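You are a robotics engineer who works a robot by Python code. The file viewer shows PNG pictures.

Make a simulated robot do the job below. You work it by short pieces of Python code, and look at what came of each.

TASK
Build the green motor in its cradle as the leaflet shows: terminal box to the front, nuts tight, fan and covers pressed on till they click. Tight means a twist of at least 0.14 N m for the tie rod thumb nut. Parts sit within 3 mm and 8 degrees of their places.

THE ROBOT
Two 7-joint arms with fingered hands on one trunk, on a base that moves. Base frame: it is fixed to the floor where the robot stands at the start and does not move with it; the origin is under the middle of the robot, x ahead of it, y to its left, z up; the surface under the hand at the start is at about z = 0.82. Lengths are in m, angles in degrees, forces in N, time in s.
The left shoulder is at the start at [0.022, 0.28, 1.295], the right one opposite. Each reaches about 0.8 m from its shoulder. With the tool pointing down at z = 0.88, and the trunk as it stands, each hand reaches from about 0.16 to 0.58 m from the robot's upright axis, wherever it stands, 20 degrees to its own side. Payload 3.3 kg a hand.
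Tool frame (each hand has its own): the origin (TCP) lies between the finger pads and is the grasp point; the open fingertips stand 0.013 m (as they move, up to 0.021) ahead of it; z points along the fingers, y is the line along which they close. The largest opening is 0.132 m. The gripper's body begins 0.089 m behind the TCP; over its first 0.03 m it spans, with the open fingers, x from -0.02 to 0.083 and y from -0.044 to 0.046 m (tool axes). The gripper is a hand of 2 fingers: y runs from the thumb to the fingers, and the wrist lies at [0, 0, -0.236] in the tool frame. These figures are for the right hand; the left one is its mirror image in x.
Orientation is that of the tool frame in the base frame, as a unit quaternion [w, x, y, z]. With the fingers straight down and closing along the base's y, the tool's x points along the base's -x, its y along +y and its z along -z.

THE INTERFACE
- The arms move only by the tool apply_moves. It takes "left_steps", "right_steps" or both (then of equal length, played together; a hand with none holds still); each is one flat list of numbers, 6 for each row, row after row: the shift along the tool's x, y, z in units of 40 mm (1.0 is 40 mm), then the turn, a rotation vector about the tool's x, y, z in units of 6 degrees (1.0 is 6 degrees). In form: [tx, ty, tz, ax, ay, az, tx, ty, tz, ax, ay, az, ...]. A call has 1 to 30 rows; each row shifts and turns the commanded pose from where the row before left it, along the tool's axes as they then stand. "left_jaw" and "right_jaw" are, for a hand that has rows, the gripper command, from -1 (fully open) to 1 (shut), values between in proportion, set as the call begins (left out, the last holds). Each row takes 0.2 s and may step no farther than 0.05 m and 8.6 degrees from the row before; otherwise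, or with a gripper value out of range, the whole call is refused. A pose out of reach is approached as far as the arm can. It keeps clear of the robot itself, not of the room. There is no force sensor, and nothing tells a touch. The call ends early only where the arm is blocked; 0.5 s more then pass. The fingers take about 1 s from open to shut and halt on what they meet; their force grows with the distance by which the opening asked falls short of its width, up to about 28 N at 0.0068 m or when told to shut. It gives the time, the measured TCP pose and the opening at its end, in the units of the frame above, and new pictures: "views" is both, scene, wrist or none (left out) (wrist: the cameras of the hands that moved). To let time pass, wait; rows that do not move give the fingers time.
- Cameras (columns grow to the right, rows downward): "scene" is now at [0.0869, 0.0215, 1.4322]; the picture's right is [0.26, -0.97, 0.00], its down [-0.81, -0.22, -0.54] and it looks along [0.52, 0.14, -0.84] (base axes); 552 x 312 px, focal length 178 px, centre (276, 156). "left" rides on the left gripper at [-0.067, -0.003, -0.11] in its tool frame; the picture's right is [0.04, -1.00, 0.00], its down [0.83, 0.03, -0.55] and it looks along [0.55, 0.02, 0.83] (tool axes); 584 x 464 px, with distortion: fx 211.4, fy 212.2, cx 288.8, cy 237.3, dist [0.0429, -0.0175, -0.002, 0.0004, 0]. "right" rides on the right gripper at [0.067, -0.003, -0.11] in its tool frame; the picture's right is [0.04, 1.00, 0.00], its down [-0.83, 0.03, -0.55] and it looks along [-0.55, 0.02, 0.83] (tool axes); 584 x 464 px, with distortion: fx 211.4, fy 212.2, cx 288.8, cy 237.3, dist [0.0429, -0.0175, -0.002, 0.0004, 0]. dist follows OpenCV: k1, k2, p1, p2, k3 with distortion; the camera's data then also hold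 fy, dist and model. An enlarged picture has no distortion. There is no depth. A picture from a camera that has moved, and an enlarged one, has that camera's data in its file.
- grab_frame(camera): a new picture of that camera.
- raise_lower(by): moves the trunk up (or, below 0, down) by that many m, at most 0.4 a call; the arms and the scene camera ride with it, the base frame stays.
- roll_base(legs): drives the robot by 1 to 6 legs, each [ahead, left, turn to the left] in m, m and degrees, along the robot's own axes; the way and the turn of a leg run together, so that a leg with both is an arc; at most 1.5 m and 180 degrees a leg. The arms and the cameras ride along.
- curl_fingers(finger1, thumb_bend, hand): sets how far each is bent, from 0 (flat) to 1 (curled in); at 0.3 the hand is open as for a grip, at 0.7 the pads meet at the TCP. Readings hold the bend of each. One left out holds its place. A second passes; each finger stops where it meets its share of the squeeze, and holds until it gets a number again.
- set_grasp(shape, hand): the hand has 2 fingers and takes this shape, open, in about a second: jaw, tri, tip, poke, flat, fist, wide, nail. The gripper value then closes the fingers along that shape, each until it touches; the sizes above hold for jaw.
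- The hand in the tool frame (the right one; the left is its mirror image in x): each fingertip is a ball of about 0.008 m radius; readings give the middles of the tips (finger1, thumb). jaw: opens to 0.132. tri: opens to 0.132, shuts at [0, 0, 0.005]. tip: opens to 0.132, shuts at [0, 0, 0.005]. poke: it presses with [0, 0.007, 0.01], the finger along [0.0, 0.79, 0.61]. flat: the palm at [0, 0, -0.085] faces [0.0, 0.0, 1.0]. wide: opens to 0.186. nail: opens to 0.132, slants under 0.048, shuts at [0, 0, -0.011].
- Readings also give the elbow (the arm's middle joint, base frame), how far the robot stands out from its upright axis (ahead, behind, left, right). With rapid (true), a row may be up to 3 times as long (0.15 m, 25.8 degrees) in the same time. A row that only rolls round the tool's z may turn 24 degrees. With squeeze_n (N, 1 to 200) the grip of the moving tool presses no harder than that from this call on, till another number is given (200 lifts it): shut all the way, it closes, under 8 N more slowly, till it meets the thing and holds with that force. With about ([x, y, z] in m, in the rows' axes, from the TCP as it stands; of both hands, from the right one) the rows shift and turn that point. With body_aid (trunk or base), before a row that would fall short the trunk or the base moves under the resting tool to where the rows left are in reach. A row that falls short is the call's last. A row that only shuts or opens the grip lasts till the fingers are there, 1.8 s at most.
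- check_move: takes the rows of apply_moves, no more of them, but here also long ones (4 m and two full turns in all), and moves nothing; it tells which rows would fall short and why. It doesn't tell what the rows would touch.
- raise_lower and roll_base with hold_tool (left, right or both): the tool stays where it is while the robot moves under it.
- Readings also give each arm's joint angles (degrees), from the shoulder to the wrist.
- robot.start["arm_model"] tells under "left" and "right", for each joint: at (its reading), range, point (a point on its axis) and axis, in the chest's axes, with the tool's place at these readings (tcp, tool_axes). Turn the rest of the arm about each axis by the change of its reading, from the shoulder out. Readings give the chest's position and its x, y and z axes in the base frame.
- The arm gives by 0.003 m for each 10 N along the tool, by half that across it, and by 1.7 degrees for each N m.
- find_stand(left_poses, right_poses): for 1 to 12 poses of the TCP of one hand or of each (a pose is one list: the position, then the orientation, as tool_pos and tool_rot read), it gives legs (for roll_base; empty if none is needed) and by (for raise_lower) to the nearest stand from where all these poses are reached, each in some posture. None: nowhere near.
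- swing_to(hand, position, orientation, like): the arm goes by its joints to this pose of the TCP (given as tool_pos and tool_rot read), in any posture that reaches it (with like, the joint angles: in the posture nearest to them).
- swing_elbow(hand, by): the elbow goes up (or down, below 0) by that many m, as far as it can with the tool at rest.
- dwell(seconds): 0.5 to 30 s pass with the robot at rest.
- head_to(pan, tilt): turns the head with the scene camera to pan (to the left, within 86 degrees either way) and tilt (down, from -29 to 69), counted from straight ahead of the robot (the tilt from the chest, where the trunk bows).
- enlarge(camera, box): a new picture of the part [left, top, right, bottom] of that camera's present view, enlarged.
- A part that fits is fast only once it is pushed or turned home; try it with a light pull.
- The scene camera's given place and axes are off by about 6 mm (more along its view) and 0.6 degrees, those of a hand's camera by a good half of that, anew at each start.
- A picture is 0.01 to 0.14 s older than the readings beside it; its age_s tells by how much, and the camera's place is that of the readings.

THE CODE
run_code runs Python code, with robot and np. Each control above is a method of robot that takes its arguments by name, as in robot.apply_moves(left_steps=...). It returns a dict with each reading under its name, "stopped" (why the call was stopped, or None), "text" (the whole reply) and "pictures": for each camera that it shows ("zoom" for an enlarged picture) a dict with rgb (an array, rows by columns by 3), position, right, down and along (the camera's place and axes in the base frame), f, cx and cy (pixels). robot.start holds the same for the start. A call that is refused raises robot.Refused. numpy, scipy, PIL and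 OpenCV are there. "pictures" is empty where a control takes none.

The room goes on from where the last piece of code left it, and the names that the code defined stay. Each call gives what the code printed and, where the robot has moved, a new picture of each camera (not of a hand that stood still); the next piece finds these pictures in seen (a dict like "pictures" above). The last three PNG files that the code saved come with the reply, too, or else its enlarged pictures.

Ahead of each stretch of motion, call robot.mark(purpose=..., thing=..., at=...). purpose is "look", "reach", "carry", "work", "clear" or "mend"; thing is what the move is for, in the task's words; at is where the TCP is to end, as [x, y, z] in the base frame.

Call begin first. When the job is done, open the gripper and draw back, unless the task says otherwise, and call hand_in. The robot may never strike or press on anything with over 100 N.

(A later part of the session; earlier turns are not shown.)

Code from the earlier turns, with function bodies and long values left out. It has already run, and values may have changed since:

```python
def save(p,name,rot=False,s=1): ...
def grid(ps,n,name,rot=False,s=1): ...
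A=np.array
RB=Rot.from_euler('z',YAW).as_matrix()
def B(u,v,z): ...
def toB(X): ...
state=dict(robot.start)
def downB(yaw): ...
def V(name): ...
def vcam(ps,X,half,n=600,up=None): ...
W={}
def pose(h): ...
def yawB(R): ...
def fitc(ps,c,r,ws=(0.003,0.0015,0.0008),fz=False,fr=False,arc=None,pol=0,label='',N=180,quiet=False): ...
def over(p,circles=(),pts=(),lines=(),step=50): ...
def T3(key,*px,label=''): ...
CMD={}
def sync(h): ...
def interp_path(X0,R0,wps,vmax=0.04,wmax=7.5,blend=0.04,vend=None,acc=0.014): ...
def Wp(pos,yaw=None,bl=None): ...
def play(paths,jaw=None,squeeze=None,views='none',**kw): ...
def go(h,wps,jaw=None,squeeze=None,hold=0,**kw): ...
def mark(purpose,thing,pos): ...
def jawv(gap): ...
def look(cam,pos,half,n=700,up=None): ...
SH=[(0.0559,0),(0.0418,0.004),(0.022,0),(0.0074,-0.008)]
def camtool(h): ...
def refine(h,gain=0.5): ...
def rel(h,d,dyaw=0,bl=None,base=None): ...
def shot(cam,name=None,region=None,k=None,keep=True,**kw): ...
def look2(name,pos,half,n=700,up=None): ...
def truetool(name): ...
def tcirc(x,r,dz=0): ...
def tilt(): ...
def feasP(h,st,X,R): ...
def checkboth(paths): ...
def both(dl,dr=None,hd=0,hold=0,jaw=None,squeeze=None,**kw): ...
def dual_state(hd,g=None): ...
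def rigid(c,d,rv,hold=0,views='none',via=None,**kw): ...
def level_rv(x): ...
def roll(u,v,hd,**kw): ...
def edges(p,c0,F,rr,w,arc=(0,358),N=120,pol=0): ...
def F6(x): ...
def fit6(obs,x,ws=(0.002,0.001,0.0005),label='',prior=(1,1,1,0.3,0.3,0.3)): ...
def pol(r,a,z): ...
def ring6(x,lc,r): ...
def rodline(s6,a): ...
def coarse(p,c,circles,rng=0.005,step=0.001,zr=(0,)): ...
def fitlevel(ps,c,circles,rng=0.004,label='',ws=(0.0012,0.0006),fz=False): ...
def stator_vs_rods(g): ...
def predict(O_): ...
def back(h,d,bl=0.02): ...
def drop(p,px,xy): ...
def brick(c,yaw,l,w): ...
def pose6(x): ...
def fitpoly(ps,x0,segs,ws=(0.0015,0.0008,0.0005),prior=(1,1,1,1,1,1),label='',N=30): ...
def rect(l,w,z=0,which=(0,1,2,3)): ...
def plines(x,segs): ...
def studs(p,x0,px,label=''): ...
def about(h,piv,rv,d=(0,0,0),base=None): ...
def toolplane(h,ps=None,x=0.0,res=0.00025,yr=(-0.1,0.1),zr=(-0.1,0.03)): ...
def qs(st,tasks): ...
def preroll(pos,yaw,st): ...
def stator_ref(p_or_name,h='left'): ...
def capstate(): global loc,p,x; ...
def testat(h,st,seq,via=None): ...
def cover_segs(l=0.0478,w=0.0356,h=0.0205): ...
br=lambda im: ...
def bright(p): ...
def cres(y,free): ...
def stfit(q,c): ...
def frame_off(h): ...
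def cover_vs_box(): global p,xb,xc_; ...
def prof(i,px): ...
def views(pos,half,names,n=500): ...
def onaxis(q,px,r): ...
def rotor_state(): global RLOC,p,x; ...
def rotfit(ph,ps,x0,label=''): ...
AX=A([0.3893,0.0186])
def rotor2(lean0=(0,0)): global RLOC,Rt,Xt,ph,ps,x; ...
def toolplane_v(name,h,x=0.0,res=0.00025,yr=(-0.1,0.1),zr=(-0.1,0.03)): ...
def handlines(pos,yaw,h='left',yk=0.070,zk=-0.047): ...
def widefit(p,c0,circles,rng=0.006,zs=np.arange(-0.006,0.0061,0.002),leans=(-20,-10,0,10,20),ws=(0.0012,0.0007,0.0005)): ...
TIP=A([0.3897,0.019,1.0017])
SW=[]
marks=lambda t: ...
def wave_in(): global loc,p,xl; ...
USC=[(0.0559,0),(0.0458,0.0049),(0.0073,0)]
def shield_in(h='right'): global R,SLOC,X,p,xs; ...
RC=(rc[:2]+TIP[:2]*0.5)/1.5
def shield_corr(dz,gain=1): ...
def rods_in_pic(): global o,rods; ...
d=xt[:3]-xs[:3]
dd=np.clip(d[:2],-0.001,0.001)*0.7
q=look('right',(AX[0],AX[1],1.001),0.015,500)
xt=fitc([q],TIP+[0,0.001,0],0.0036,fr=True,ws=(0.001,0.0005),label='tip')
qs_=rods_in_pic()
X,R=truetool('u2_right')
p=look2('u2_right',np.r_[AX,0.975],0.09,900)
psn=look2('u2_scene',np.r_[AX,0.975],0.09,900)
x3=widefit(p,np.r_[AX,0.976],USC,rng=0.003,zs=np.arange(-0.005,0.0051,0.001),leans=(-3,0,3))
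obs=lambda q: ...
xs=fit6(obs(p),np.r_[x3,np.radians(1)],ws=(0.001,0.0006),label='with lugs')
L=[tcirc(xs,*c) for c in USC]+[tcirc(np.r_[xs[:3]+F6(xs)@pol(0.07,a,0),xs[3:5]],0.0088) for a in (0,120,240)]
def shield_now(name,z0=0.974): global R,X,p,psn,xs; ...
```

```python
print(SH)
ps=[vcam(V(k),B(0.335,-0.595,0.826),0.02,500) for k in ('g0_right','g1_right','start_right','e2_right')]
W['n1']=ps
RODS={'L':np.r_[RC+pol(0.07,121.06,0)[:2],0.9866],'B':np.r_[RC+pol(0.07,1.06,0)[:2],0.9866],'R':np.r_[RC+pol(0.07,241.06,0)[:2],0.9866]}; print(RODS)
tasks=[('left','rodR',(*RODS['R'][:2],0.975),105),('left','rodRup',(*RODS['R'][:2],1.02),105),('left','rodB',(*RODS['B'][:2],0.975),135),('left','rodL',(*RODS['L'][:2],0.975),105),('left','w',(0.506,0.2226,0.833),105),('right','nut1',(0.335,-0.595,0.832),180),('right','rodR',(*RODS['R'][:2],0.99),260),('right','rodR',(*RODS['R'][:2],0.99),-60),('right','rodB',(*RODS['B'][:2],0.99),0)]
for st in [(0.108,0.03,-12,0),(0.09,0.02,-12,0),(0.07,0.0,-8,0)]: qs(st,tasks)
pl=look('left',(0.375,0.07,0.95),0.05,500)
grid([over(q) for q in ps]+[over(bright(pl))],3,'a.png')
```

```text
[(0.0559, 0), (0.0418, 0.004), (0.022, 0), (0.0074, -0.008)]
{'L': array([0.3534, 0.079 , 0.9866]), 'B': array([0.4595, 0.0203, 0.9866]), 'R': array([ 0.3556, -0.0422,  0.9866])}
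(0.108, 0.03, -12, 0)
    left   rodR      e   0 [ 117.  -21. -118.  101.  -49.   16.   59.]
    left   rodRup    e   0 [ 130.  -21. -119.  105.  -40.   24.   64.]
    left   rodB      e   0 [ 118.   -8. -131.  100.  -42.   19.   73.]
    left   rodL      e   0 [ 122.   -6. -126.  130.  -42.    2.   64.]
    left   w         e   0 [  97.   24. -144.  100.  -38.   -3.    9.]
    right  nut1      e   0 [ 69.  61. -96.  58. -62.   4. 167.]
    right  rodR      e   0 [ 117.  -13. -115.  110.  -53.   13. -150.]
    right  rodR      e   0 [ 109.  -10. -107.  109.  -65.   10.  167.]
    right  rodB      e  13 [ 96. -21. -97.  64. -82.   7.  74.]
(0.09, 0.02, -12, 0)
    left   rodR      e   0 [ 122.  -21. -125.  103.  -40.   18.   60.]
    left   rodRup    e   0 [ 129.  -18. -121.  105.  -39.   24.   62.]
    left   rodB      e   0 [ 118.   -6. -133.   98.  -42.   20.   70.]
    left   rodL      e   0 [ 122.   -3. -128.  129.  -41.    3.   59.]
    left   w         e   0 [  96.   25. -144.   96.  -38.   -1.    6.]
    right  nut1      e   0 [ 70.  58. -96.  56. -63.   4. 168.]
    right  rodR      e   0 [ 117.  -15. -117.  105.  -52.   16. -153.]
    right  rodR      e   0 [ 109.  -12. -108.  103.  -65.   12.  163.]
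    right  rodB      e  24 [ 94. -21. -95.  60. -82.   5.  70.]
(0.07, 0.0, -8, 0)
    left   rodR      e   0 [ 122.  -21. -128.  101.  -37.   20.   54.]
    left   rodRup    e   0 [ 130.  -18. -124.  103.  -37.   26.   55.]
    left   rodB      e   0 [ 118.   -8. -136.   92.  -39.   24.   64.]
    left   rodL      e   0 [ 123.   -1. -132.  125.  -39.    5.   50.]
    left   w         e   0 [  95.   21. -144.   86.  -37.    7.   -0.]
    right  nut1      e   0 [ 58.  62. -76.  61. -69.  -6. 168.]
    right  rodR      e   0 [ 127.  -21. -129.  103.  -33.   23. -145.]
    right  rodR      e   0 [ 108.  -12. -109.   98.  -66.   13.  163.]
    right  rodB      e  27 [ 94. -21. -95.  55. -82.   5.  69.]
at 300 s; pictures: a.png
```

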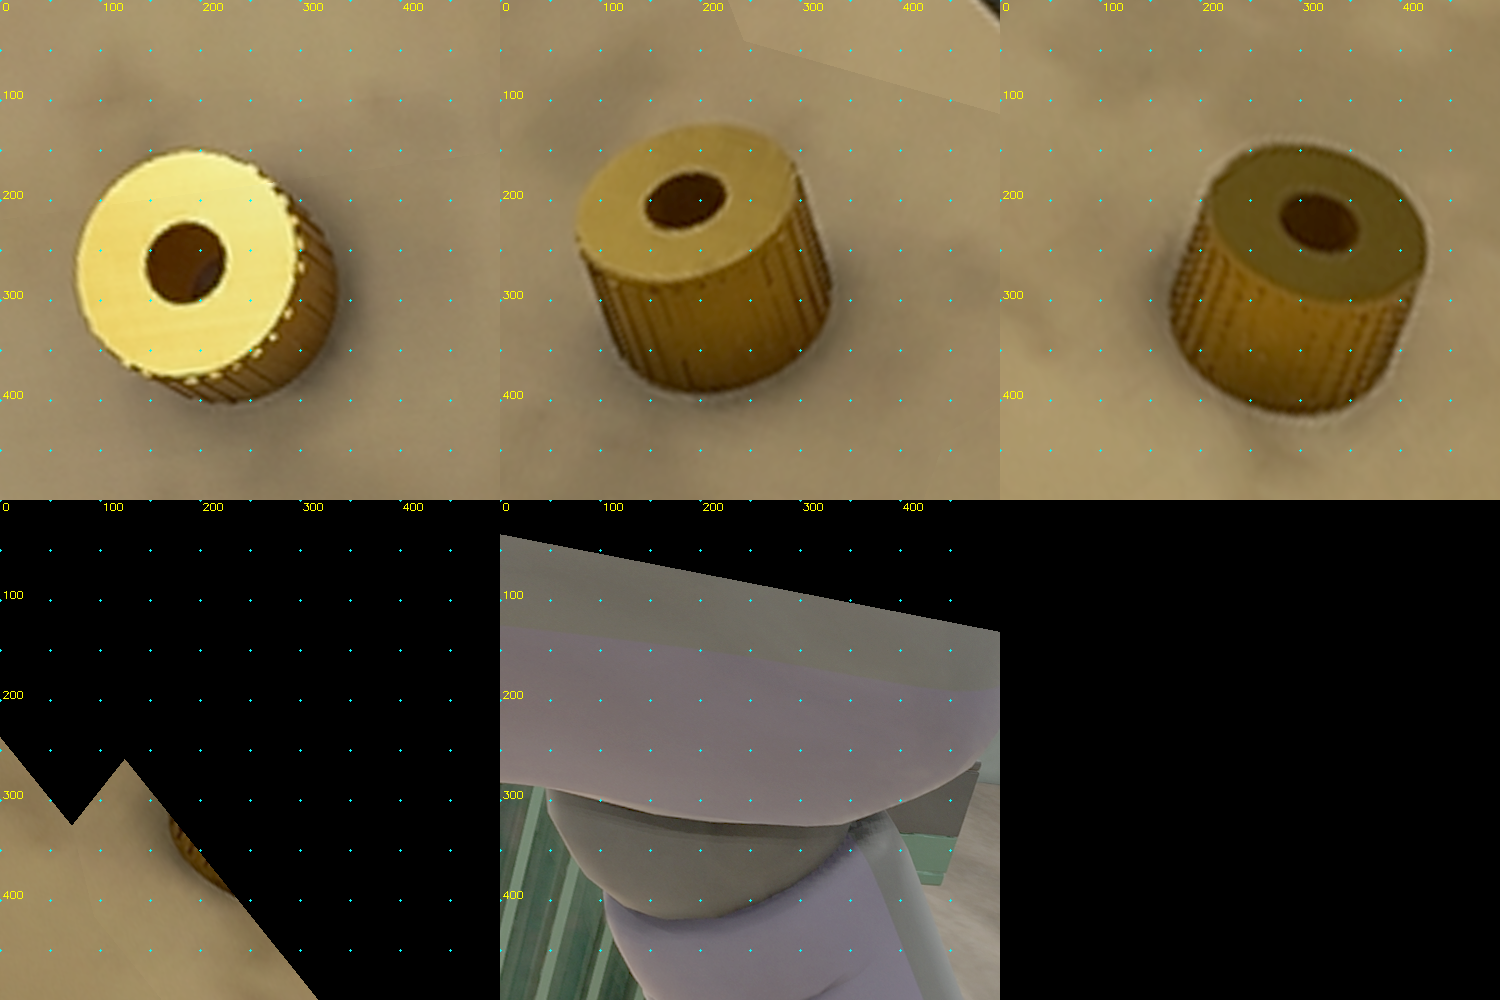

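```python
t=T3('n1',(186,263),(685,200),(1319,221),label='nut1')
x=fitc(W['n1'][:3],t,0.0088,ws=(0.0008,0.0004),label='outer'); xi=fitc(W['n1'][:3],t,0.0032,ws=(0.0006,0.0003),label='hole'); N1=x[:3]
for st in [(0.105,0.03,-12),(0.10,0.015,-12),(0.095,0.0,-12)]:
    print(st)
    testat('left',st,[((0.47,0.15,1.03),105),((*RODS['R'][:2],1.03),105),((*RODS['R'][:2],0.973),105)])
    testat('right',st,[((0.39,0.09,1.05),0),((*RODS['R'][:2],1.03),0),((*RODS['R'][:2],0.984),0),((*RODS['R'][:2],0.984),-50)])
```

```text
nut1 [ 0.3309 -0.5964  0.8311] [0.2  0.17 0.1 ]
outer c [ 0.331  -0.5964  0.8309] dia 0.0180 med 0.09 inl 0.91 n 422
hole c [ 0.3308 -0.5963  0.831 ] dia 0.0064 med 0.08 inl 0.94 n 435
(0.105, 0.03, -12)
11 rows: left hand would fall short: row 7, 8, 9, 10, 11 (row 7: the arm would meet the other arm; short by 0.008 m and 0.0 degrees; the last pose is in reach with the trunk moved by -0.4 m; with body_aid the robot looks for a place from w
    at [[0.405, 0.088, 1.03], [0.386, 0.056, 1.03], [0.367, 0.025, 1.03], [0.359, 0.011, 1.01], [0.359, 0.011, 0.973]]
15 rows: right hand would fall short: row 2, 3, 4 (row 2: the arm would meet the robot's body; short by 0.039 m and 0.0 degrees; another posture of the arm reaches the last pose; with body_aid the robot looks for a place from which the row
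    at [[0.39, 0.083, 1.012], [0.392, 0.116, 1.033], [0.391, 0.136, 1.049]]
(0.1, 0.015, -12)
11 rows: left hand would fall short: row 8, 9, 10, 11 (row 8: the arm would meet the other arm; short by 0.026 m and 0.0 degrees; the last pose is in reach with the trunk moved by -0.4 m; with body_aid the robot looks for a place from whic
    at [[0.391, 0.071, 1.03], [0.372, 0.039, 1.03], [0.364, 0.026, 1.01], [0.364, 0.026, 0.973]]
15 rows: right hand would fall short: row 2, 3, 4 (row 2: the arm would meet the robot's body; short by 0.04 m and 0.0 degrees; another posture of the arm reaches the last pose; with body_aid the robot looks for a place from which the rows
    at [[0.392, 0.087, 1.01], [0.395, 0.121, 1.029], [0.398, 0.155, 1.049]]
(0.095, 0.0, -12)
11 rows: left hand would fall short: row 8, 9, 10, 11 (row 8: the arm would meet the other arm; short by 0.009 m and 0.0 degrees; the last pose is in reach with the trunk moved by -0.3 m; with body_aid the robot looks for a place from whic
    at [[0.396, 0.086, 1.03], [0.377, 0.054, 1.03], [0.369, 0.041, 1.01], [0.369, 0.041, 0.973]]
16 rows: right hand would fall short: row 2, 3, 4, 5 (row 2: the arm would meet the robot's body; short by 0.038 m and 0.0 degrees; another posture of the arm reaches the last pose; with body_aid the robot looks for a place from which the 
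    at [[0.394, 0.085, 1.005], [0.397, 0.119, 1.022], [0.401, 0.153, 1.04], [0.399, 0.158, 1.048]]
at 300 s; pictures: scene
```

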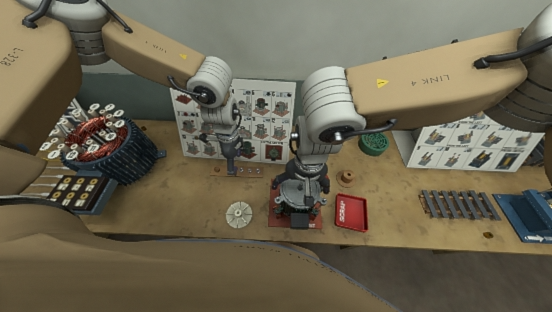

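```python
N1=A([0.3309,-0.5964,0.831]); S4=(0.104,0.018,-12)
refine('right',0.8)
mark('clear','upper end shield',(0.37,-0.33,1.0))
r=go('right',[rel('right',(0,0,0.07),bl=0.02),Wp((0.385,-0.15,1.045),45,0.04),Wp((0.36,-0.36,1.0),105)],wmax=8.4)
mark('reach','small washer',(SW[2][0],SW[2][1],0.8335))
r=roll(*S4)
for h in CMD: sync(h)
shot('left','w0_left'); shot('scene','w0_scene'); refine('left'); X,R=truetool('w0_left'); print(X,toB(CMD['left'][0]))
for i in range(3):
    q=look2('w0_left',SW[i][:3],0.014,500); xl=fitlevel([q],SW[i][:3],[(0.0079,0)],rng=0.003,label='washer %d'%i); SW[i]=np.r_[xl[:2],0.8362,0.0079]
save(over(look2('w0_scene',np.r_[AX,0.96],0.11,900)),'a.png')
```

```text
right err mm [0.74 1.07 0.5 ] deg [-0.    0.32  0.1 ]
right B [ 0.3607 -0.3589  1.0005] yaw 105.10 lean [-0.32 -0.  ] gap 0.124 q [ 121.   53. -131.  115.  -68.   10.  -60.] tips [ 0.      0.0699  0.0047  0.     -0.0709  0.0041] t 304.9
left err [ 1.6502 10.2883 -2.2   ]
right err [ 8.3873 12.1631  2.4   ]
stand [  0.0988   0.0135 -12.3   ]
locate w0_left feat 423 pts 132 nz(B mm) [-0.31  0.41  0.38] [ 0.01  0.07 -0.06] sd [0.18 0.12 0.08 0.04 0.04 0.02]
locate w0_scene feat 3161 pts 1235 nz(B mm) [ 0.05 -1.14 -0.24] [ 0.02 -0.    0.  ] sd [0.13 0.09 0.1  0.01 0.01 0.  ]
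[0.4887 0.1612 0.9089] [0.4884 0.1612 0.908 ]
washer 0 c [0.5063 0.2228 0.8332] lean,yaw [ 0. -0.  0.] med 0.01 inl 1.00 n 120
washer 1 c [0.5063 0.19   0.8334] lean,yaw [-0.  0. -0.] med 0.01 inl 1.00 n 120
washer 2 c [0.5068 0.1574 0.8331] lean,yaw [-0.  0. -0.] med 0.01 inl 1.00 n 120
at 306 s; pictures: scene, right, left, a.png
```

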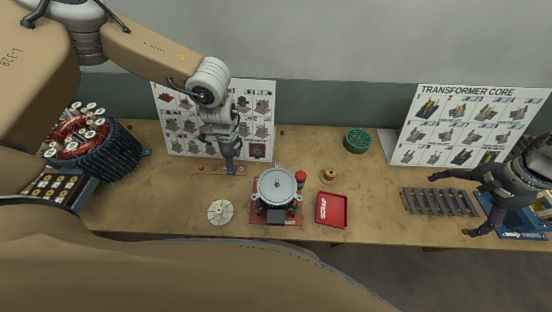

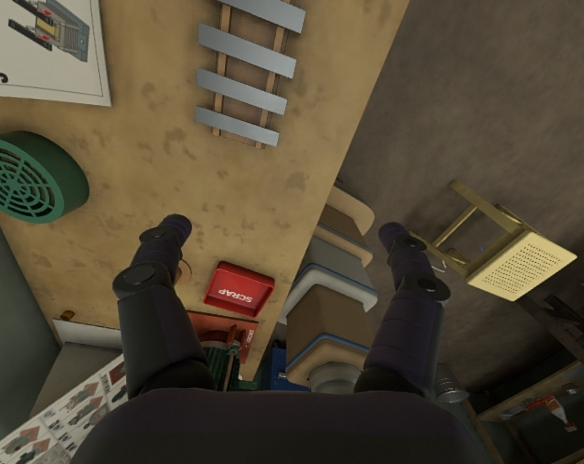

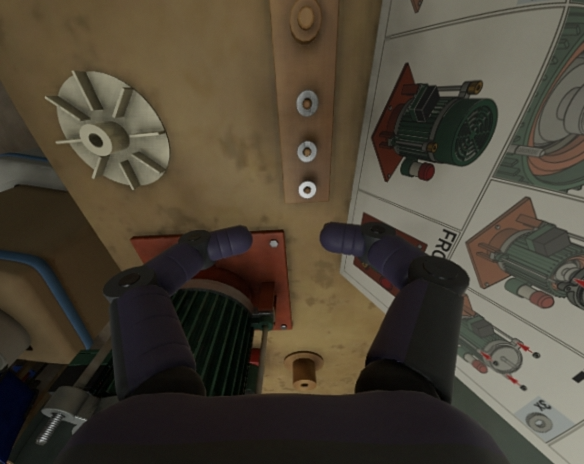

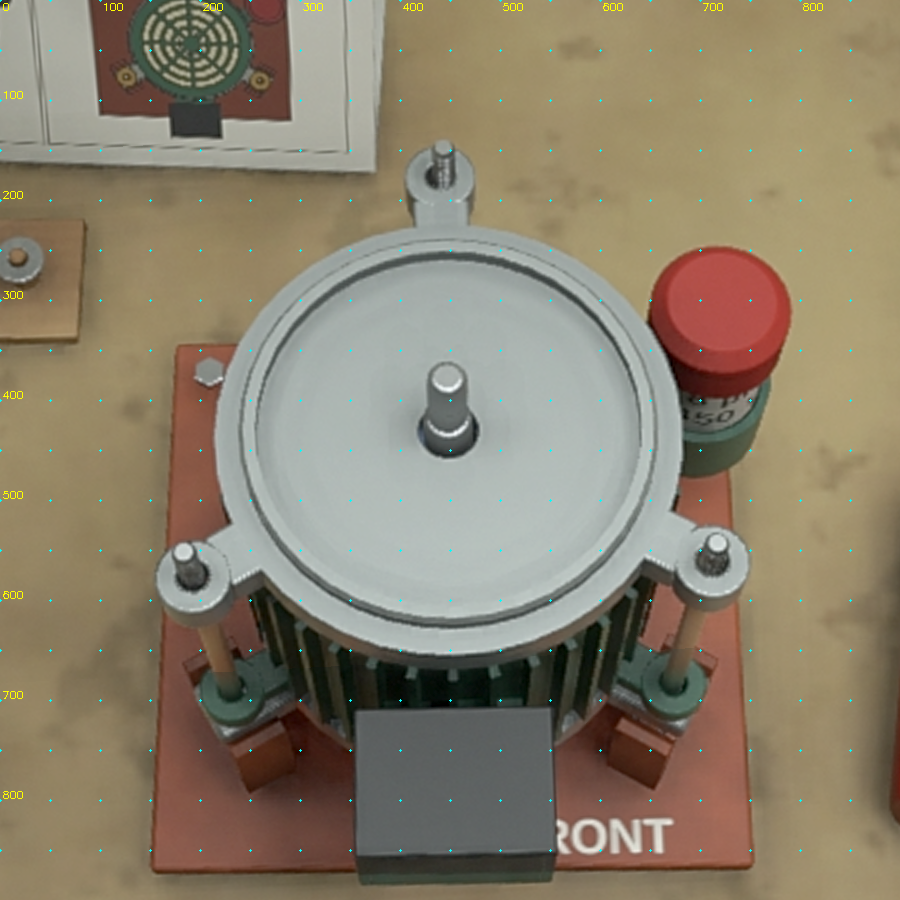

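```python
WC=[(0.00785,0),(0.0033,0)]
pL=interp_path(*CMD['left'],[Wp((SW[2][0],SW[2][1],0.885),100,0.02),Wp((SW[2][0],SW[2][1],0.843),105)],vmax=0.012,acc=0.004)
pR=interp_path(*CMD['right'],[Wp((N1[0],N1[1],0.90),178)],wmax=8.4)
print(len(pL),len(pR))
if checkboth({'left':pL,'right':pR}):
    r=play({'left':pL,'right':pR},jaw={'left':jawv(0.027),'right':jawv(0.034)})
    shot('left','w1_left'); X,R=truetool('w1_left'); print('true',X,'raw',camtool('left')[0])
    q=look2('w1_left',SW[2][:3],0.014,500); x=fitc([q],SW[2][:3],0.0079,fz=True,ws=(0.001,0.0005),label='z fixed'); xi=fitc([q],x[:3],0.0034,fz=True,ws=(0.0005,0.0003),label='hole'); xl=fitlevel([q],SW[2][:3],[(0.00785,0)],rng=0.002,label='free z')
    sm=vcam(V('w0_left'),B(0.39,0.075,0.96),0.04,500)
    grid([over(q,[x,xi]),over(bright(sm))],2,'a.png')
```

```text
8 11
every row is in reach
left err mm [ 1.09 -3.18  0.8 ] deg [ 0.24 -0.08  0.1 ]
left B [0.5079 0.1542 0.8438] yaw 105.10 lean [0.08 0.24] gap 0.0266 q [  88.   23. -123.   94.  -56.   -5.    8.] tips [-0.0005  0.0217 -0.0112 -0.0002 -0.0224 -0.011 ] t 309.2
right err mm [-1.98 -5.   -2.3 ] deg [0.47 0.05 0.2 ]
right B [ 0.3289 -0.6014  0.8977] yaw 178.20 lean [-0.05  0.47] gap 0.0334 q [ 106.   60. -144.   76.  -51.   17. -172.] tips [ 0.0002  0.0245  0.0057 -0.0001 -0.025   0.0047] t 309.2
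locate w1_left feat 260 pts 79 nz(B mm) [ 0.33  0.03 -0.8 ] [0.04 0.06 0.03] sd [0.18 0.15 0.13 0.06 0.07 0.04]
true [0.5066 0.1539 0.8434] raw [0.5063 0.1537 0.8442]
z fixed c [0.5066 0.1585 0.8362] dia 0.0155 med 0.02 inl 1.00 n 180
hole c [0.5066 0.1585 0.8362] dia 0.0072 med 0.02 inl 0.90 n 166
free z c [0.5068 0.1578 0.8349] lean,yaw [-0.  0. -0.] med 0.02 inl 1.00 n 120
at 309 s; pictures: scene, right, left, a.png
```

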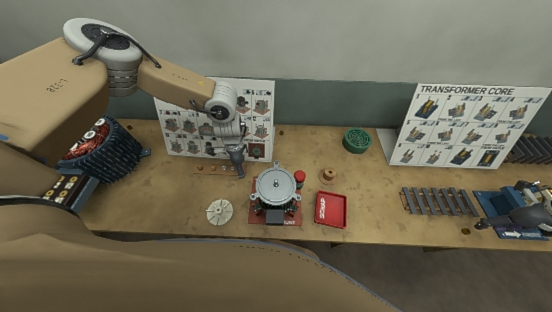

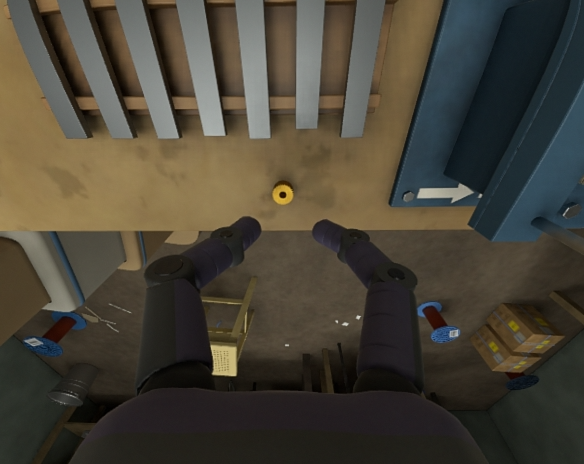

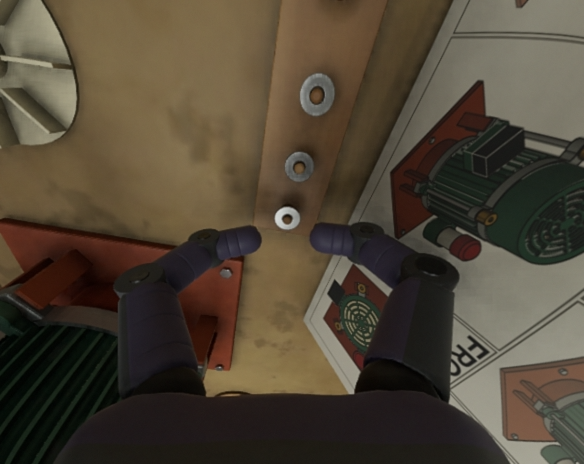

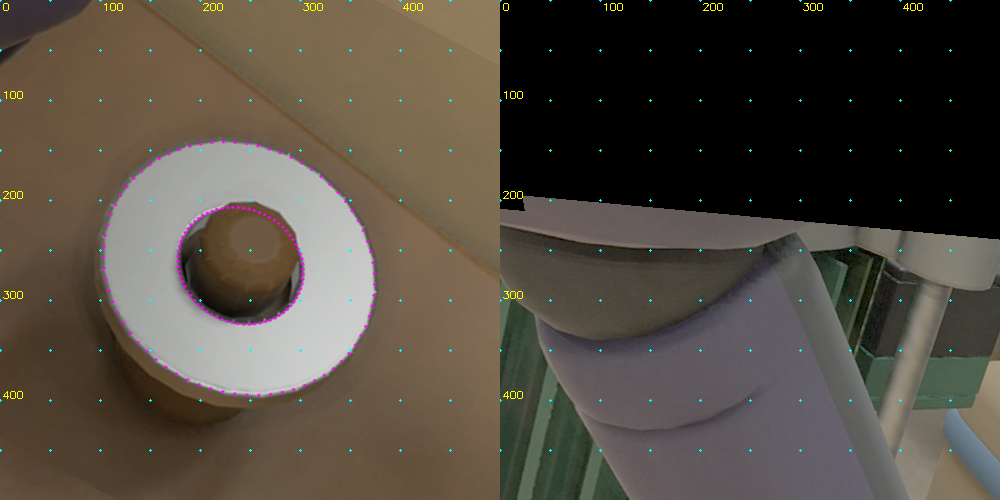

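```python
WC=[(0.00775,0)]
def washer_rel(c,label='washer'):
    global q,xl
    X,R=camtool('left'); q=look('left',c,0.014,500); xl=fitlevel([q],c,WC,rng=0.003,label=label); d=xl[:3]-X; print('   washer - TCP',d,'tool',R.T@RB@d); return d
SW[2][:2]=[0.5066,0.1585]
r=go('left',[rel('left',(0,0.0046,-0.004),bl=0.002),rel('left',(0,0.0046,-0.0112))],vmax=0.005,acc=0.005,vend=0.003)
d=washer_rel(SW[2][:3]); save(over(q,[np.r_[xl[:3],0.00775]]),'a.png')
```

```text
left err mm [-0.66 -3.07 -1.2 ] deg [ 0.24 -0.08  0.1 ]
left B [0.5062 0.1589 0.8306] yaw 105.10 lean [0.08 0.24] gap 0.0266 q [  86.   23. -124.   93.  -54.   -6.    6.] tips [-0.0005  0.0217 -0.0112 -0.0002 -0.0224 -0.011 ] t 310.3
washer c [0.5067 0.1579 0.8352] lean,yaw [-0.  0. -0.] med 0.02 inl 1.00 n 120
   washer - TCP [-0.0003  0.0006  0.0044] tool [-0.0007  0.0001 -0.0044]
at 310 s; pictures: scene, left, a.png
```

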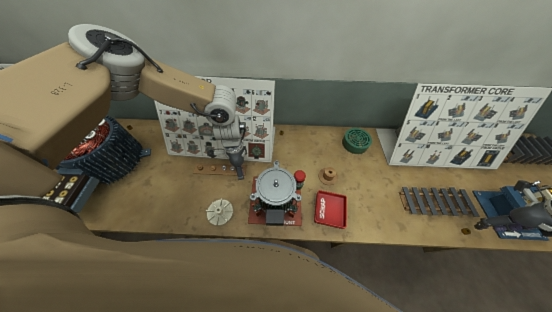

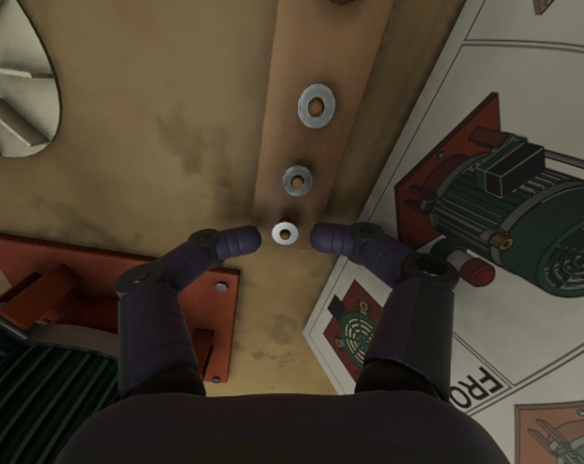

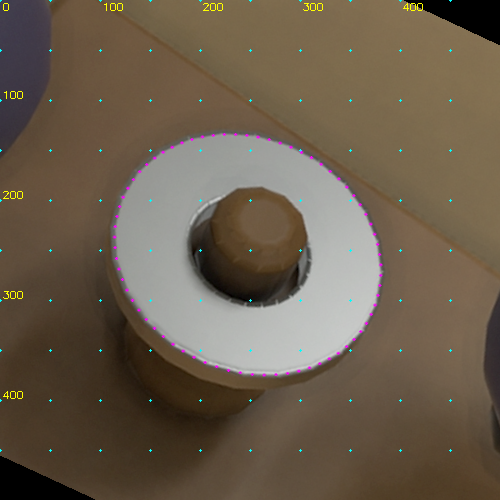

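```python
r=play({'left':[rel('left',(-0.0001,0.0004,0.001))]*7},jaw={'left':1},squeeze=5)
def washer_in(z=-0.0035):
    global q,xw_,WL
    X,R=camtool('left'); t=A(state['left_fingertips']); c=X+toB(R@A([0,t[:,1].mean(),z])); q=look('left',c,0.014,600)
    arcs=[(0.00775,0,(yawB(R)-55,yawB(R)+55)),(0.00775,0,(yawB(R)+160,yawB(R)+200)),(0.0036,0,(yawB(R)-80,yawB(R)+80))]
    return X,R,c,arcs
X,R,c,arcs=washer_in(); save(over(q,[np.r_[c,0.00775]]),'a.png')
```

```text
left err mm [ 0.83 -4.46  0.8 ] deg [ 0.24 -0.08  0.1 ]
left B [0.5076 0.1579 0.8336] yaw 105.10 lean [0.08 0.24] gap 0.0094 q [  86.   23. -124.   93.  -55.   -6.    6.] tips [ 0.      0.0125 -0.0115 -0.0001 -0.0144 -0.0118] t 311.8
at 312 s; pictures: scene, left, a.png
```

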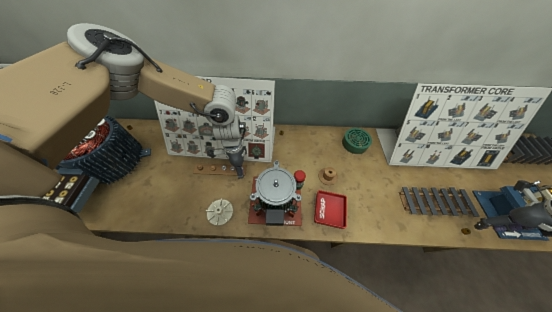

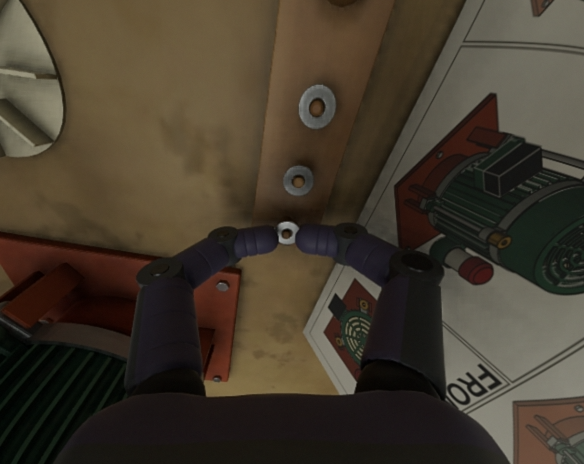

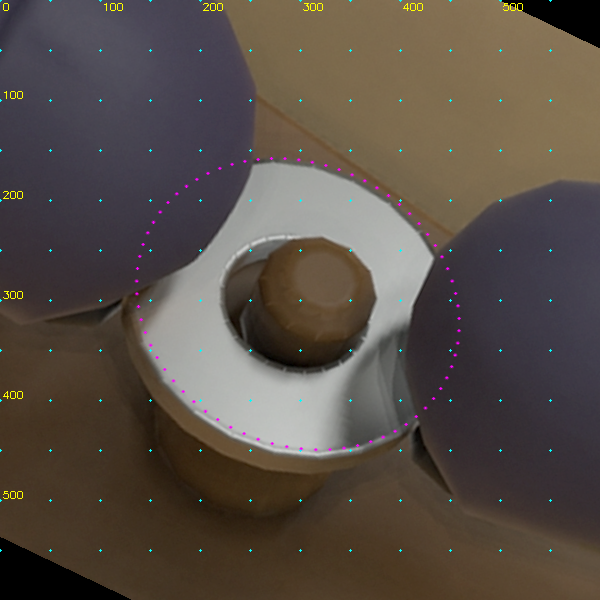

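```python
mark('carry','small washer',(RODS['R'][0],RODS['R'][1],0.973))
q0=q
r=go('left',[rel('left',(0,0,0.009))],vmax=0.003,acc=0.002,vend=0.003)
X,R,c,arcs=washer_in(); grid([over(q0),over(q,[np.r_[c,0.00775]])],2,'a.png')
```

```text
left err mm [-0.19 -2.85  0.  ] deg [ 0.24 -0.08  0.1 ]
left B [0.5065 0.1595 0.8418] yaw 105.10 lean [0.08 0.24] gap 0.0076 q [  88.   24. -123.   94.  -56.   -5.    7.] tips [-0.0007  0.012  -0.0107 -0.0005 -0.0139 -0.0113] t 312.9
at 313 s; pictures: scene, left, a.png
```

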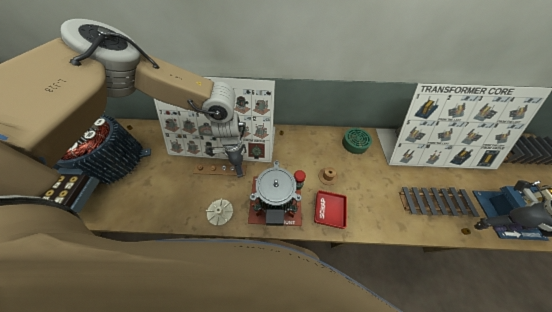

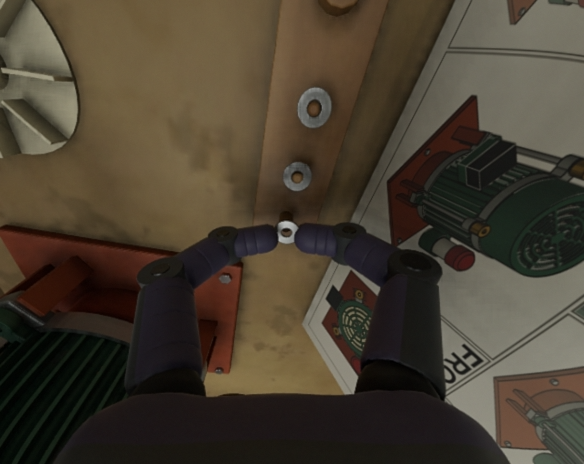

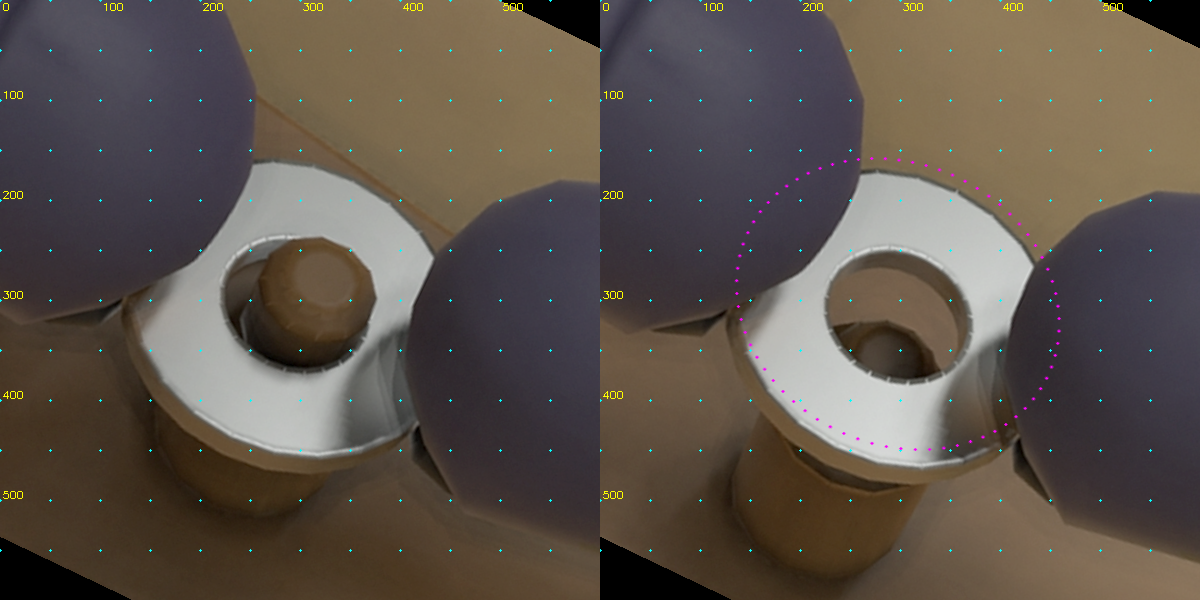

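```python
def washer_fit():
    global q,xw_,WL,X,R
    X,R,c,arcs=washer_in(-0.003); y=yawB(R)
    c=coarse(q,c,[(0.0036,0)],rng=0.002,step=0.0004)
    xw_=fit6([(q,(0,0,0),r_,ar) for r_,_,ar in arcs]+[(q,(0,0,0),0.0036,(y+110,y+250))],np.r_[c,0,0,0],ws=(0.0006,0.0003),label='washer',prior=(1,1,3e-4,1e-3,1e-3,1e-5))
    WL=R.T@RB@(xw_[:3]-X); print('   in tool',WL)
washer_fit(); WL0=WL.copy()
def to_rod(k,yaw,via):
    Rn=downB(yaw); off=toB(Rn@WL); err=toB(pose('left')[0]-CMD['left'][0])*0; tg=RODS[k][:2]-off[:2]; X0=toB(CMD['left'][0])
    return go('left',[Wp((X0[0]-0.008,X0[1]-0.003,0.95),None,0.05),Wp((*via,1.03),yaw,0.04),Wp((*tg,1.025),yaw,0.012),Wp((*tg,0.993),yaw)],vend=0.006,acc=0.012)
refine('left',1.0)
r=to_rod('R',105,(0.45,0.085))
def rod_view(k):
    global qr
    qr=look('left',RODS[k]+[0,0,-0.004],0.016,700); return qr
washer_fit(); rod_view('R'); save(over(qr,[np.r_[xw_[:3],0.0036],np.r_[RODS['R'],0.002],np.r_[RODS['R'][:2],0.972,0.0088]]),'a.png')
```

```text
washer c [0.5076 0.1589 0.8432] lean,yaw [-1.49  0.02 -0.  ] med 0.03 inl 0.99 n 480
   in tool [ 0.0001 -0.0006 -0.0019]
left err mm [0.17 0.26 1.5 ] deg [ 0.24 -0.08  0.1 ]
left B [ 0.3551 -0.042   0.9945] yaw 105.10 lean [0.08 0.24] gap 0.0071 q [ 108.  -13. -105.  104.  -67.   12.   54.] tips [ 0.0001  0.0111 -0.0104 -0.0004 -0.0136 -0.0112] t 316.3
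washer c [ 0.3569 -0.043   0.9955] lean,yaw [3.77 2.51 0.  ] med 0.03 inl 0.99 n 478
   in tool [ 0.0006 -0.0018 -0.0016]
at 316 s; pictures: scene, left, a.png
```

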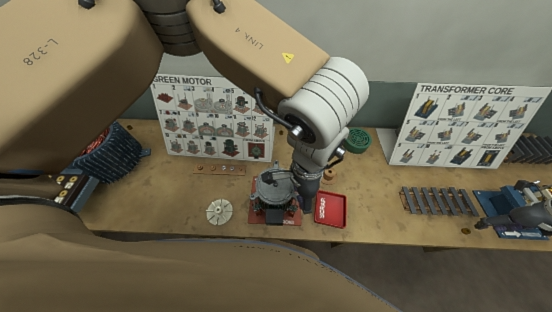

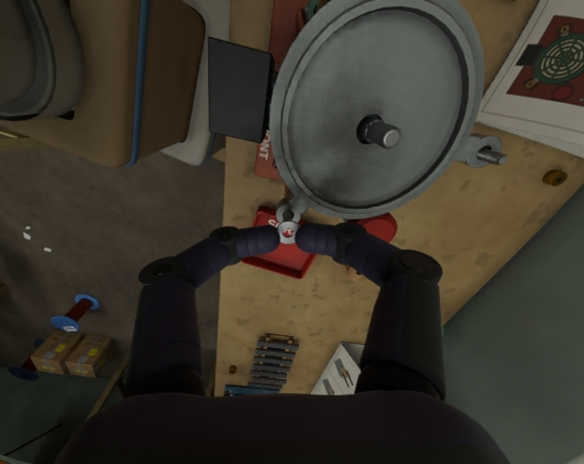

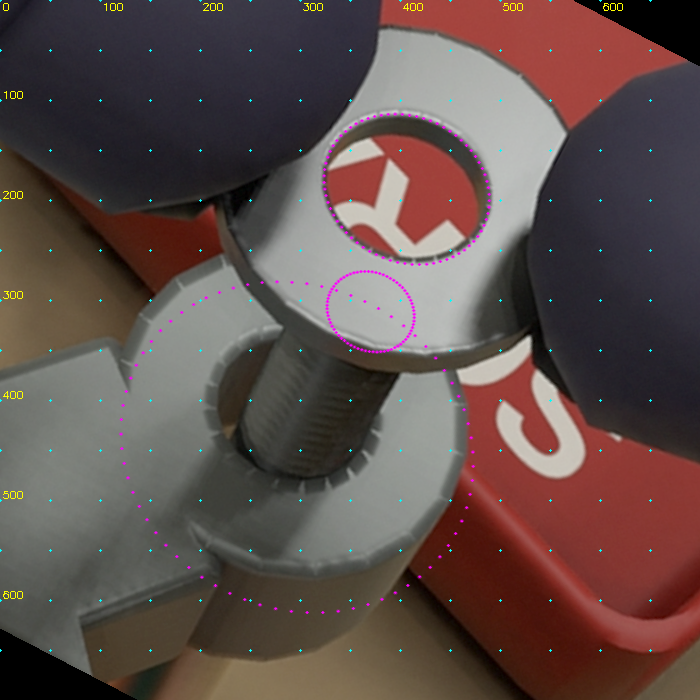

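```python
SH0=fitlevel([vcam(V('u3_right'),B(*AX,0.975),0.09,1100),vcam(V('w0_scene'),B(*AX,0.975),0.09,1100)],A([0.3893,0.0189,0.9719]),USC,rng=0.001,label='shield')[:3]
shot('left','w2_left')
ims=[]
for k in 'LBR':
    nm=['u3_right','w0_scene']+(['w2_left'] if k!='R' else ['u2_right'])
    ps=[vcam(V(n_),B(*RODS[k]),0.008,300) for n_ in nm]
    c=coarse(ps[0],RODS[k],[(0.0019,0)],rng=0.0015,step=0.0003)
    x=fitc(ps,c,0.0019,ws=(0.0005,0.0003),label=k); RODS[k]=x[:3]; ims+=[over(q_,[x]) for q_ in ps]
def shield_off(h):
    q_=look(h,SH0,0.085,900); return fitlevel([q_],SH0,USC,rng=0.003,label='  shield')[:3]-SH0
o=shield_off('left'); print(o, camtool('left')[0]-truetool('w2_left')[0])
grid(ims,3,'b.png')
save(over(qr,[np.r_[xw_[:3],0.0036],np.r_[RODS['R']+o,0.002],np.r_[RODS['R'][:2]+o[:2],0.972+o[2],0.003]]),'a.png')
print('rod - washer',RODS['R']+o-xw_[:3])
```

```text
shield c [0.3893 0.0189 0.9719] lean,yaw [-0.  0.  0.] med 0.07 inl 0.97 n 510
locate w2_left feat 523 pts 275 nz(B mm) [0.05 0.92 0.9 ] [ 0.05  0.1  -0.07] sd [0.14 0.21 0.11 0.02 0.03 0.02]
L c [0.3526 0.0784 0.9861] dia 0.0041 med 0.03 inl 1.00 n 256
B c [0.4591 0.0208 0.9859] dia 0.0040 med 0.03 inl 1.00 n 396
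R c [ 0.356  -0.0424  0.986 ] dia 0.0040 med 0.03 inl 1.00 n 492
  shield c [0.3895 0.0179 0.9709] lean,yaw [-0.  0.  0.] med 0.04 inl 0.98 n 283
[ 0.0002 -0.001  -0.0009] [ 0.0002 -0.0011 -0.0008]
rod - washer [-0.0008 -0.0005 -0.0104]
at 316 s; pictures: b.png, a.png
```

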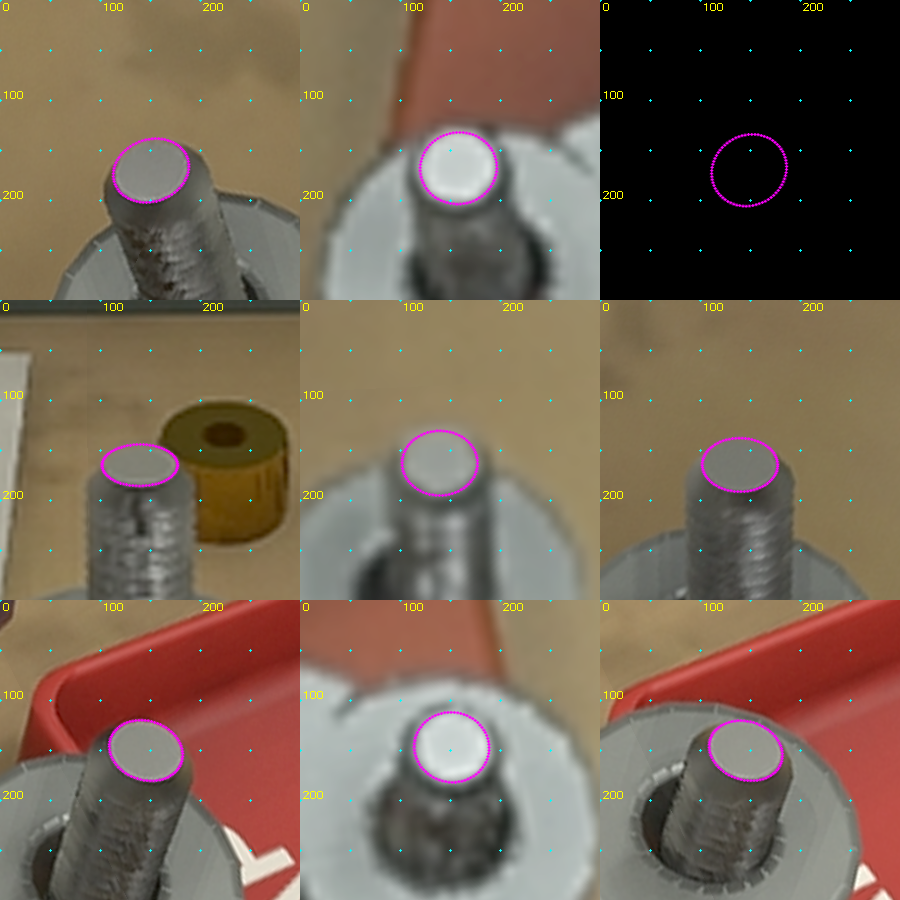

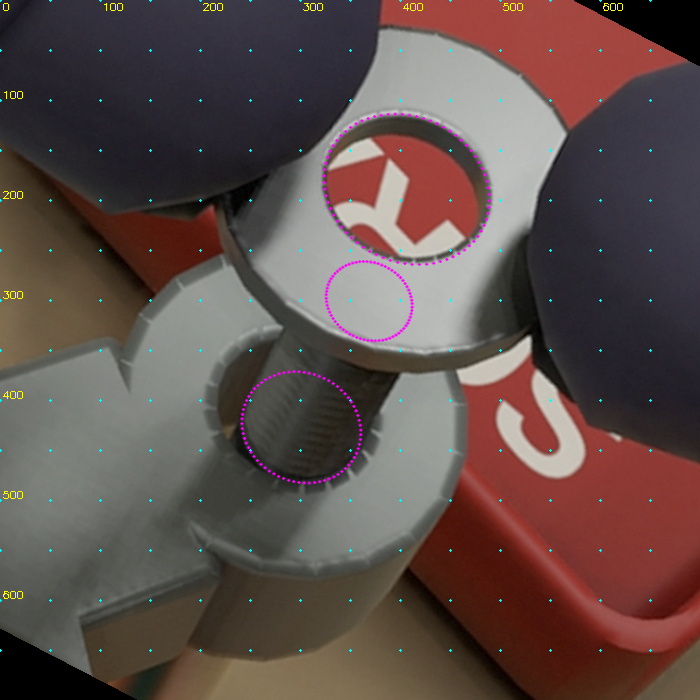

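```python
r=go('left',[rel('left',(-0.0008,-0.0007,-0.0078))],vmax=0.004,acc=0.004)
def at_rod(k):
    global o
    washer_fit(); o=shield_off('left'); rod_view(k); d=RODS[k]+o-xw_[:3]; print('rod - washer',d)
    save(over(qr,[np.r_[xw_[:3],0.0036],np.r_[RODS[k]+o,0.002]]),'a.png'); return d
d=at_rod('R')
```

```text
left err mm [0.06 0.27 2.  ] deg [ 0.24 -0.08  0.1 ]
left B [ 0.3542 -0.0427  0.9872] yaw 105.10 lean [0.08 0.24] gap 0.0071 q [ 107.  -13. -106.  104.  -67.   11.   54.] tips [ 0.0001  0.0111 -0.0104 -0.0004 -0.0136 -0.0112] t 316.9
washer c [ 0.3557 -0.0431  0.9881] lean,yaw [3.84 2.49 0.  ] med 0.03 inl 0.99 n 477
   in tool [ 0.0006 -0.0018 -0.0015]
  shield c [0.3891 0.0183 0.9716] lean,yaw [0. 0. 0.] med 0.04 inl 0.97 n 283
rod - washer [ 0.0001  0.     -0.0024]
at 317 s; pictures: scene, left, a.png
```

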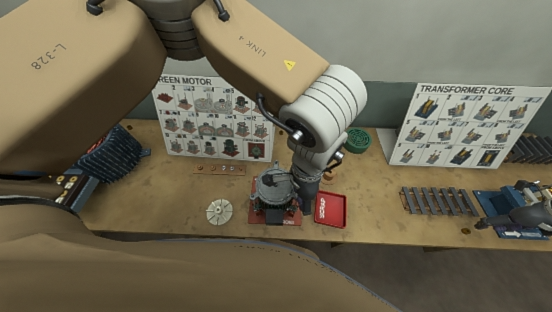

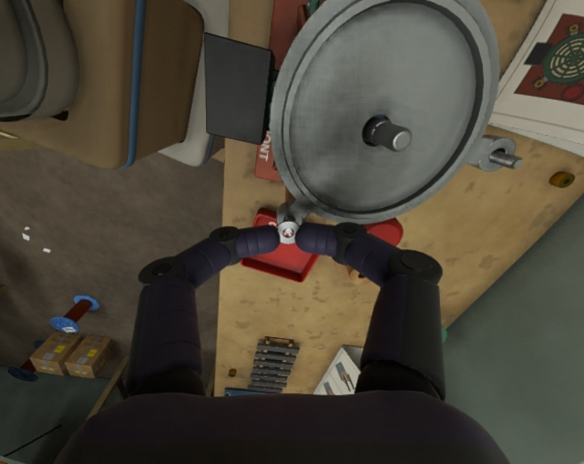

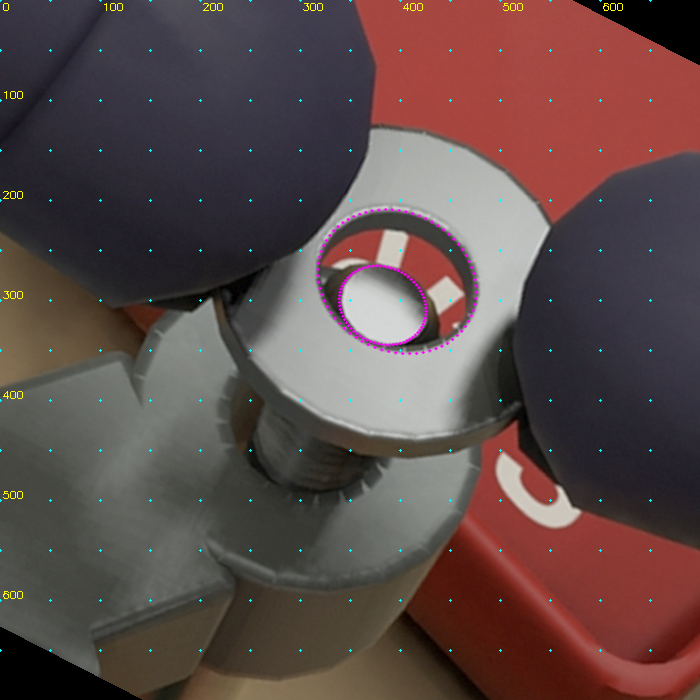

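```python
r=play({'left':[rel('left',(0.0001,-0.0001,-z_)) for z_ in (0.002,0.0045,0.0075,0.0105,0.0128)]})
d=at_rod('R')
```

```text
left err mm [0.25 0.29 1.5 ] deg [ 0.24 -0.08  0.1 ]
left B [ 0.3545 -0.0428  0.9739] yaw 105.10 lean [0.08 0.24] gap 0.0072 q [ 106.  -14. -108.  103.  -66.    9.   54.] tips [ 0.0001  0.0111 -0.0104 -0.0004 -0.0136 -0.0112] t 318.2
washer c [ 0.3567 -0.041   0.9795] lean,yaw [0.01 4.57 0.  ] med 0.06 inl 0.88 n 382
   in tool [-0.0016 -0.0018 -0.0058]
  shield c [0.3902 0.0184 0.9713] lean,yaw [-0.  0. -0.] med 0.05 inl 0.98 n 256
rod - washer [ 0.0002 -0.002   0.0059]
at 318 s; pictures: scene, left, a.png
```

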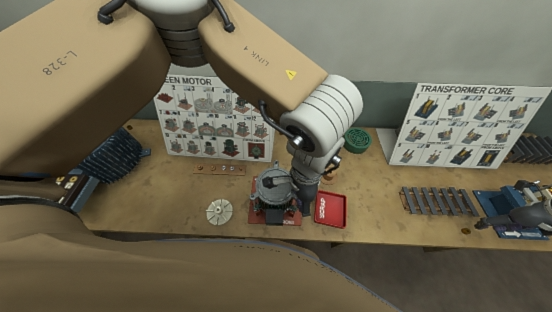

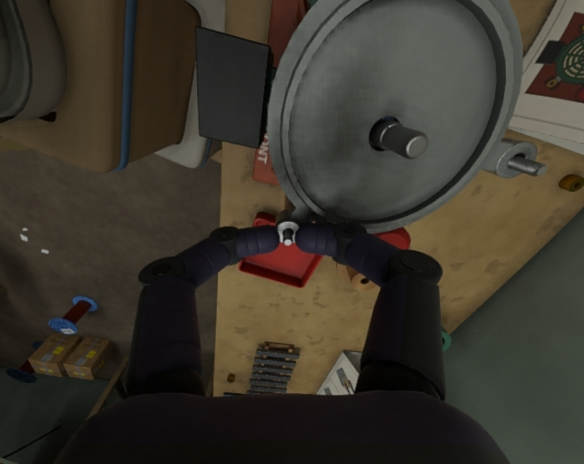

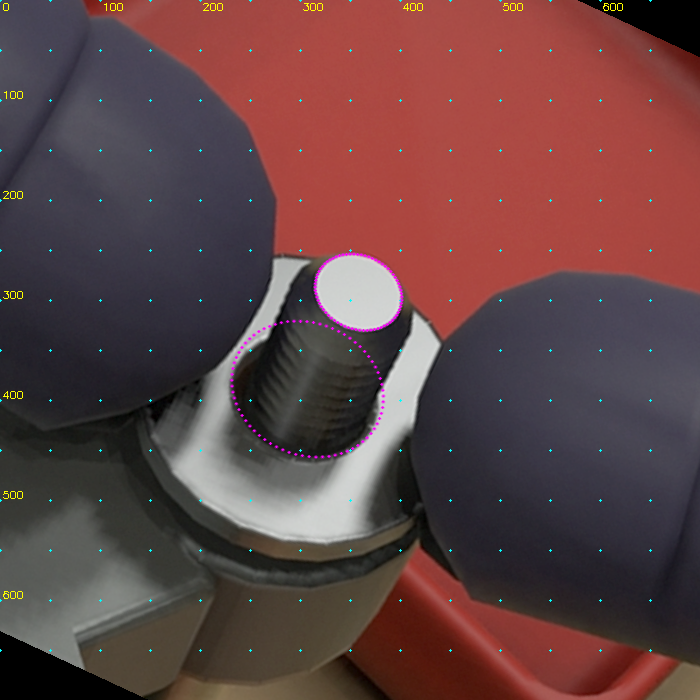

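```python
mark('clear','small washer',(RODS['R'][0],RODS['R'][1],1.02))
r=play({'left':[CMD['left']]*3},jaw={'left':jawv(0.026)})
q1=rod_view('R')
SW[1][:2]=[0.5061,0.191]; SW[0][:2]=[0.5062,0.2228]
def to_washer(i,via):
    mark('reach','small washer',(SW[i][0],SW[i][1],0.8326))
    c=SW[i][:2]+[0,0.002]
    r=go('left',[rel('left',(0,0,0.055),bl=0.02),Wp((*via,1.025),105,0.04),Wp((c[0]-0.004,c[1],0.92),105,0.03),Wp((*c,0.842),105)],vend=0.007,acc=0.012)
    return washer_rel(SW[i][:3])
d=to_washer(1,(0.46,0.13))
grid([over(q1),over(q,[np.r_[xl[:3],0.00775]])],2,'a.png')
```

```text
left err mm [0.3  0.07 1.2 ] deg [ 0.24 -0.08  0.1 ]
left B [ 0.3546 -0.043   0.9736] yaw 105.10 lean [0.08 0.24] gap 0.0254 q [ 105.  -14. -108.  103.  -66.    9.   54.] tips [-0.0004  0.0207 -0.0109 -0.0003 -0.0225 -0.0111] t 319.7
left err mm [ 0.78 -1.5   2.  ] deg [ 0.24 -0.08  0.1 ]
left B [0.5069 0.1915 0.844 ] yaw 105.10 lean [0.08 0.24] gap 0.0254 q [  88.   30. -123.   98.  -56.   -7.    4.] tips [-0.0004  0.0207 -0.0109 -0.0003 -0.0225 -0.0111] t 323.2
washer c [0.507  0.1914 0.8362] lean,yaw [-0.  0.  0.] med 0.01 inl 1.00 n 120
   washer - TCP [-0.0008 -0.0019 -0.0074] tool [0.0016 0.0013 0.0074]
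at 323 s; pictures: scene, left, a.png
```

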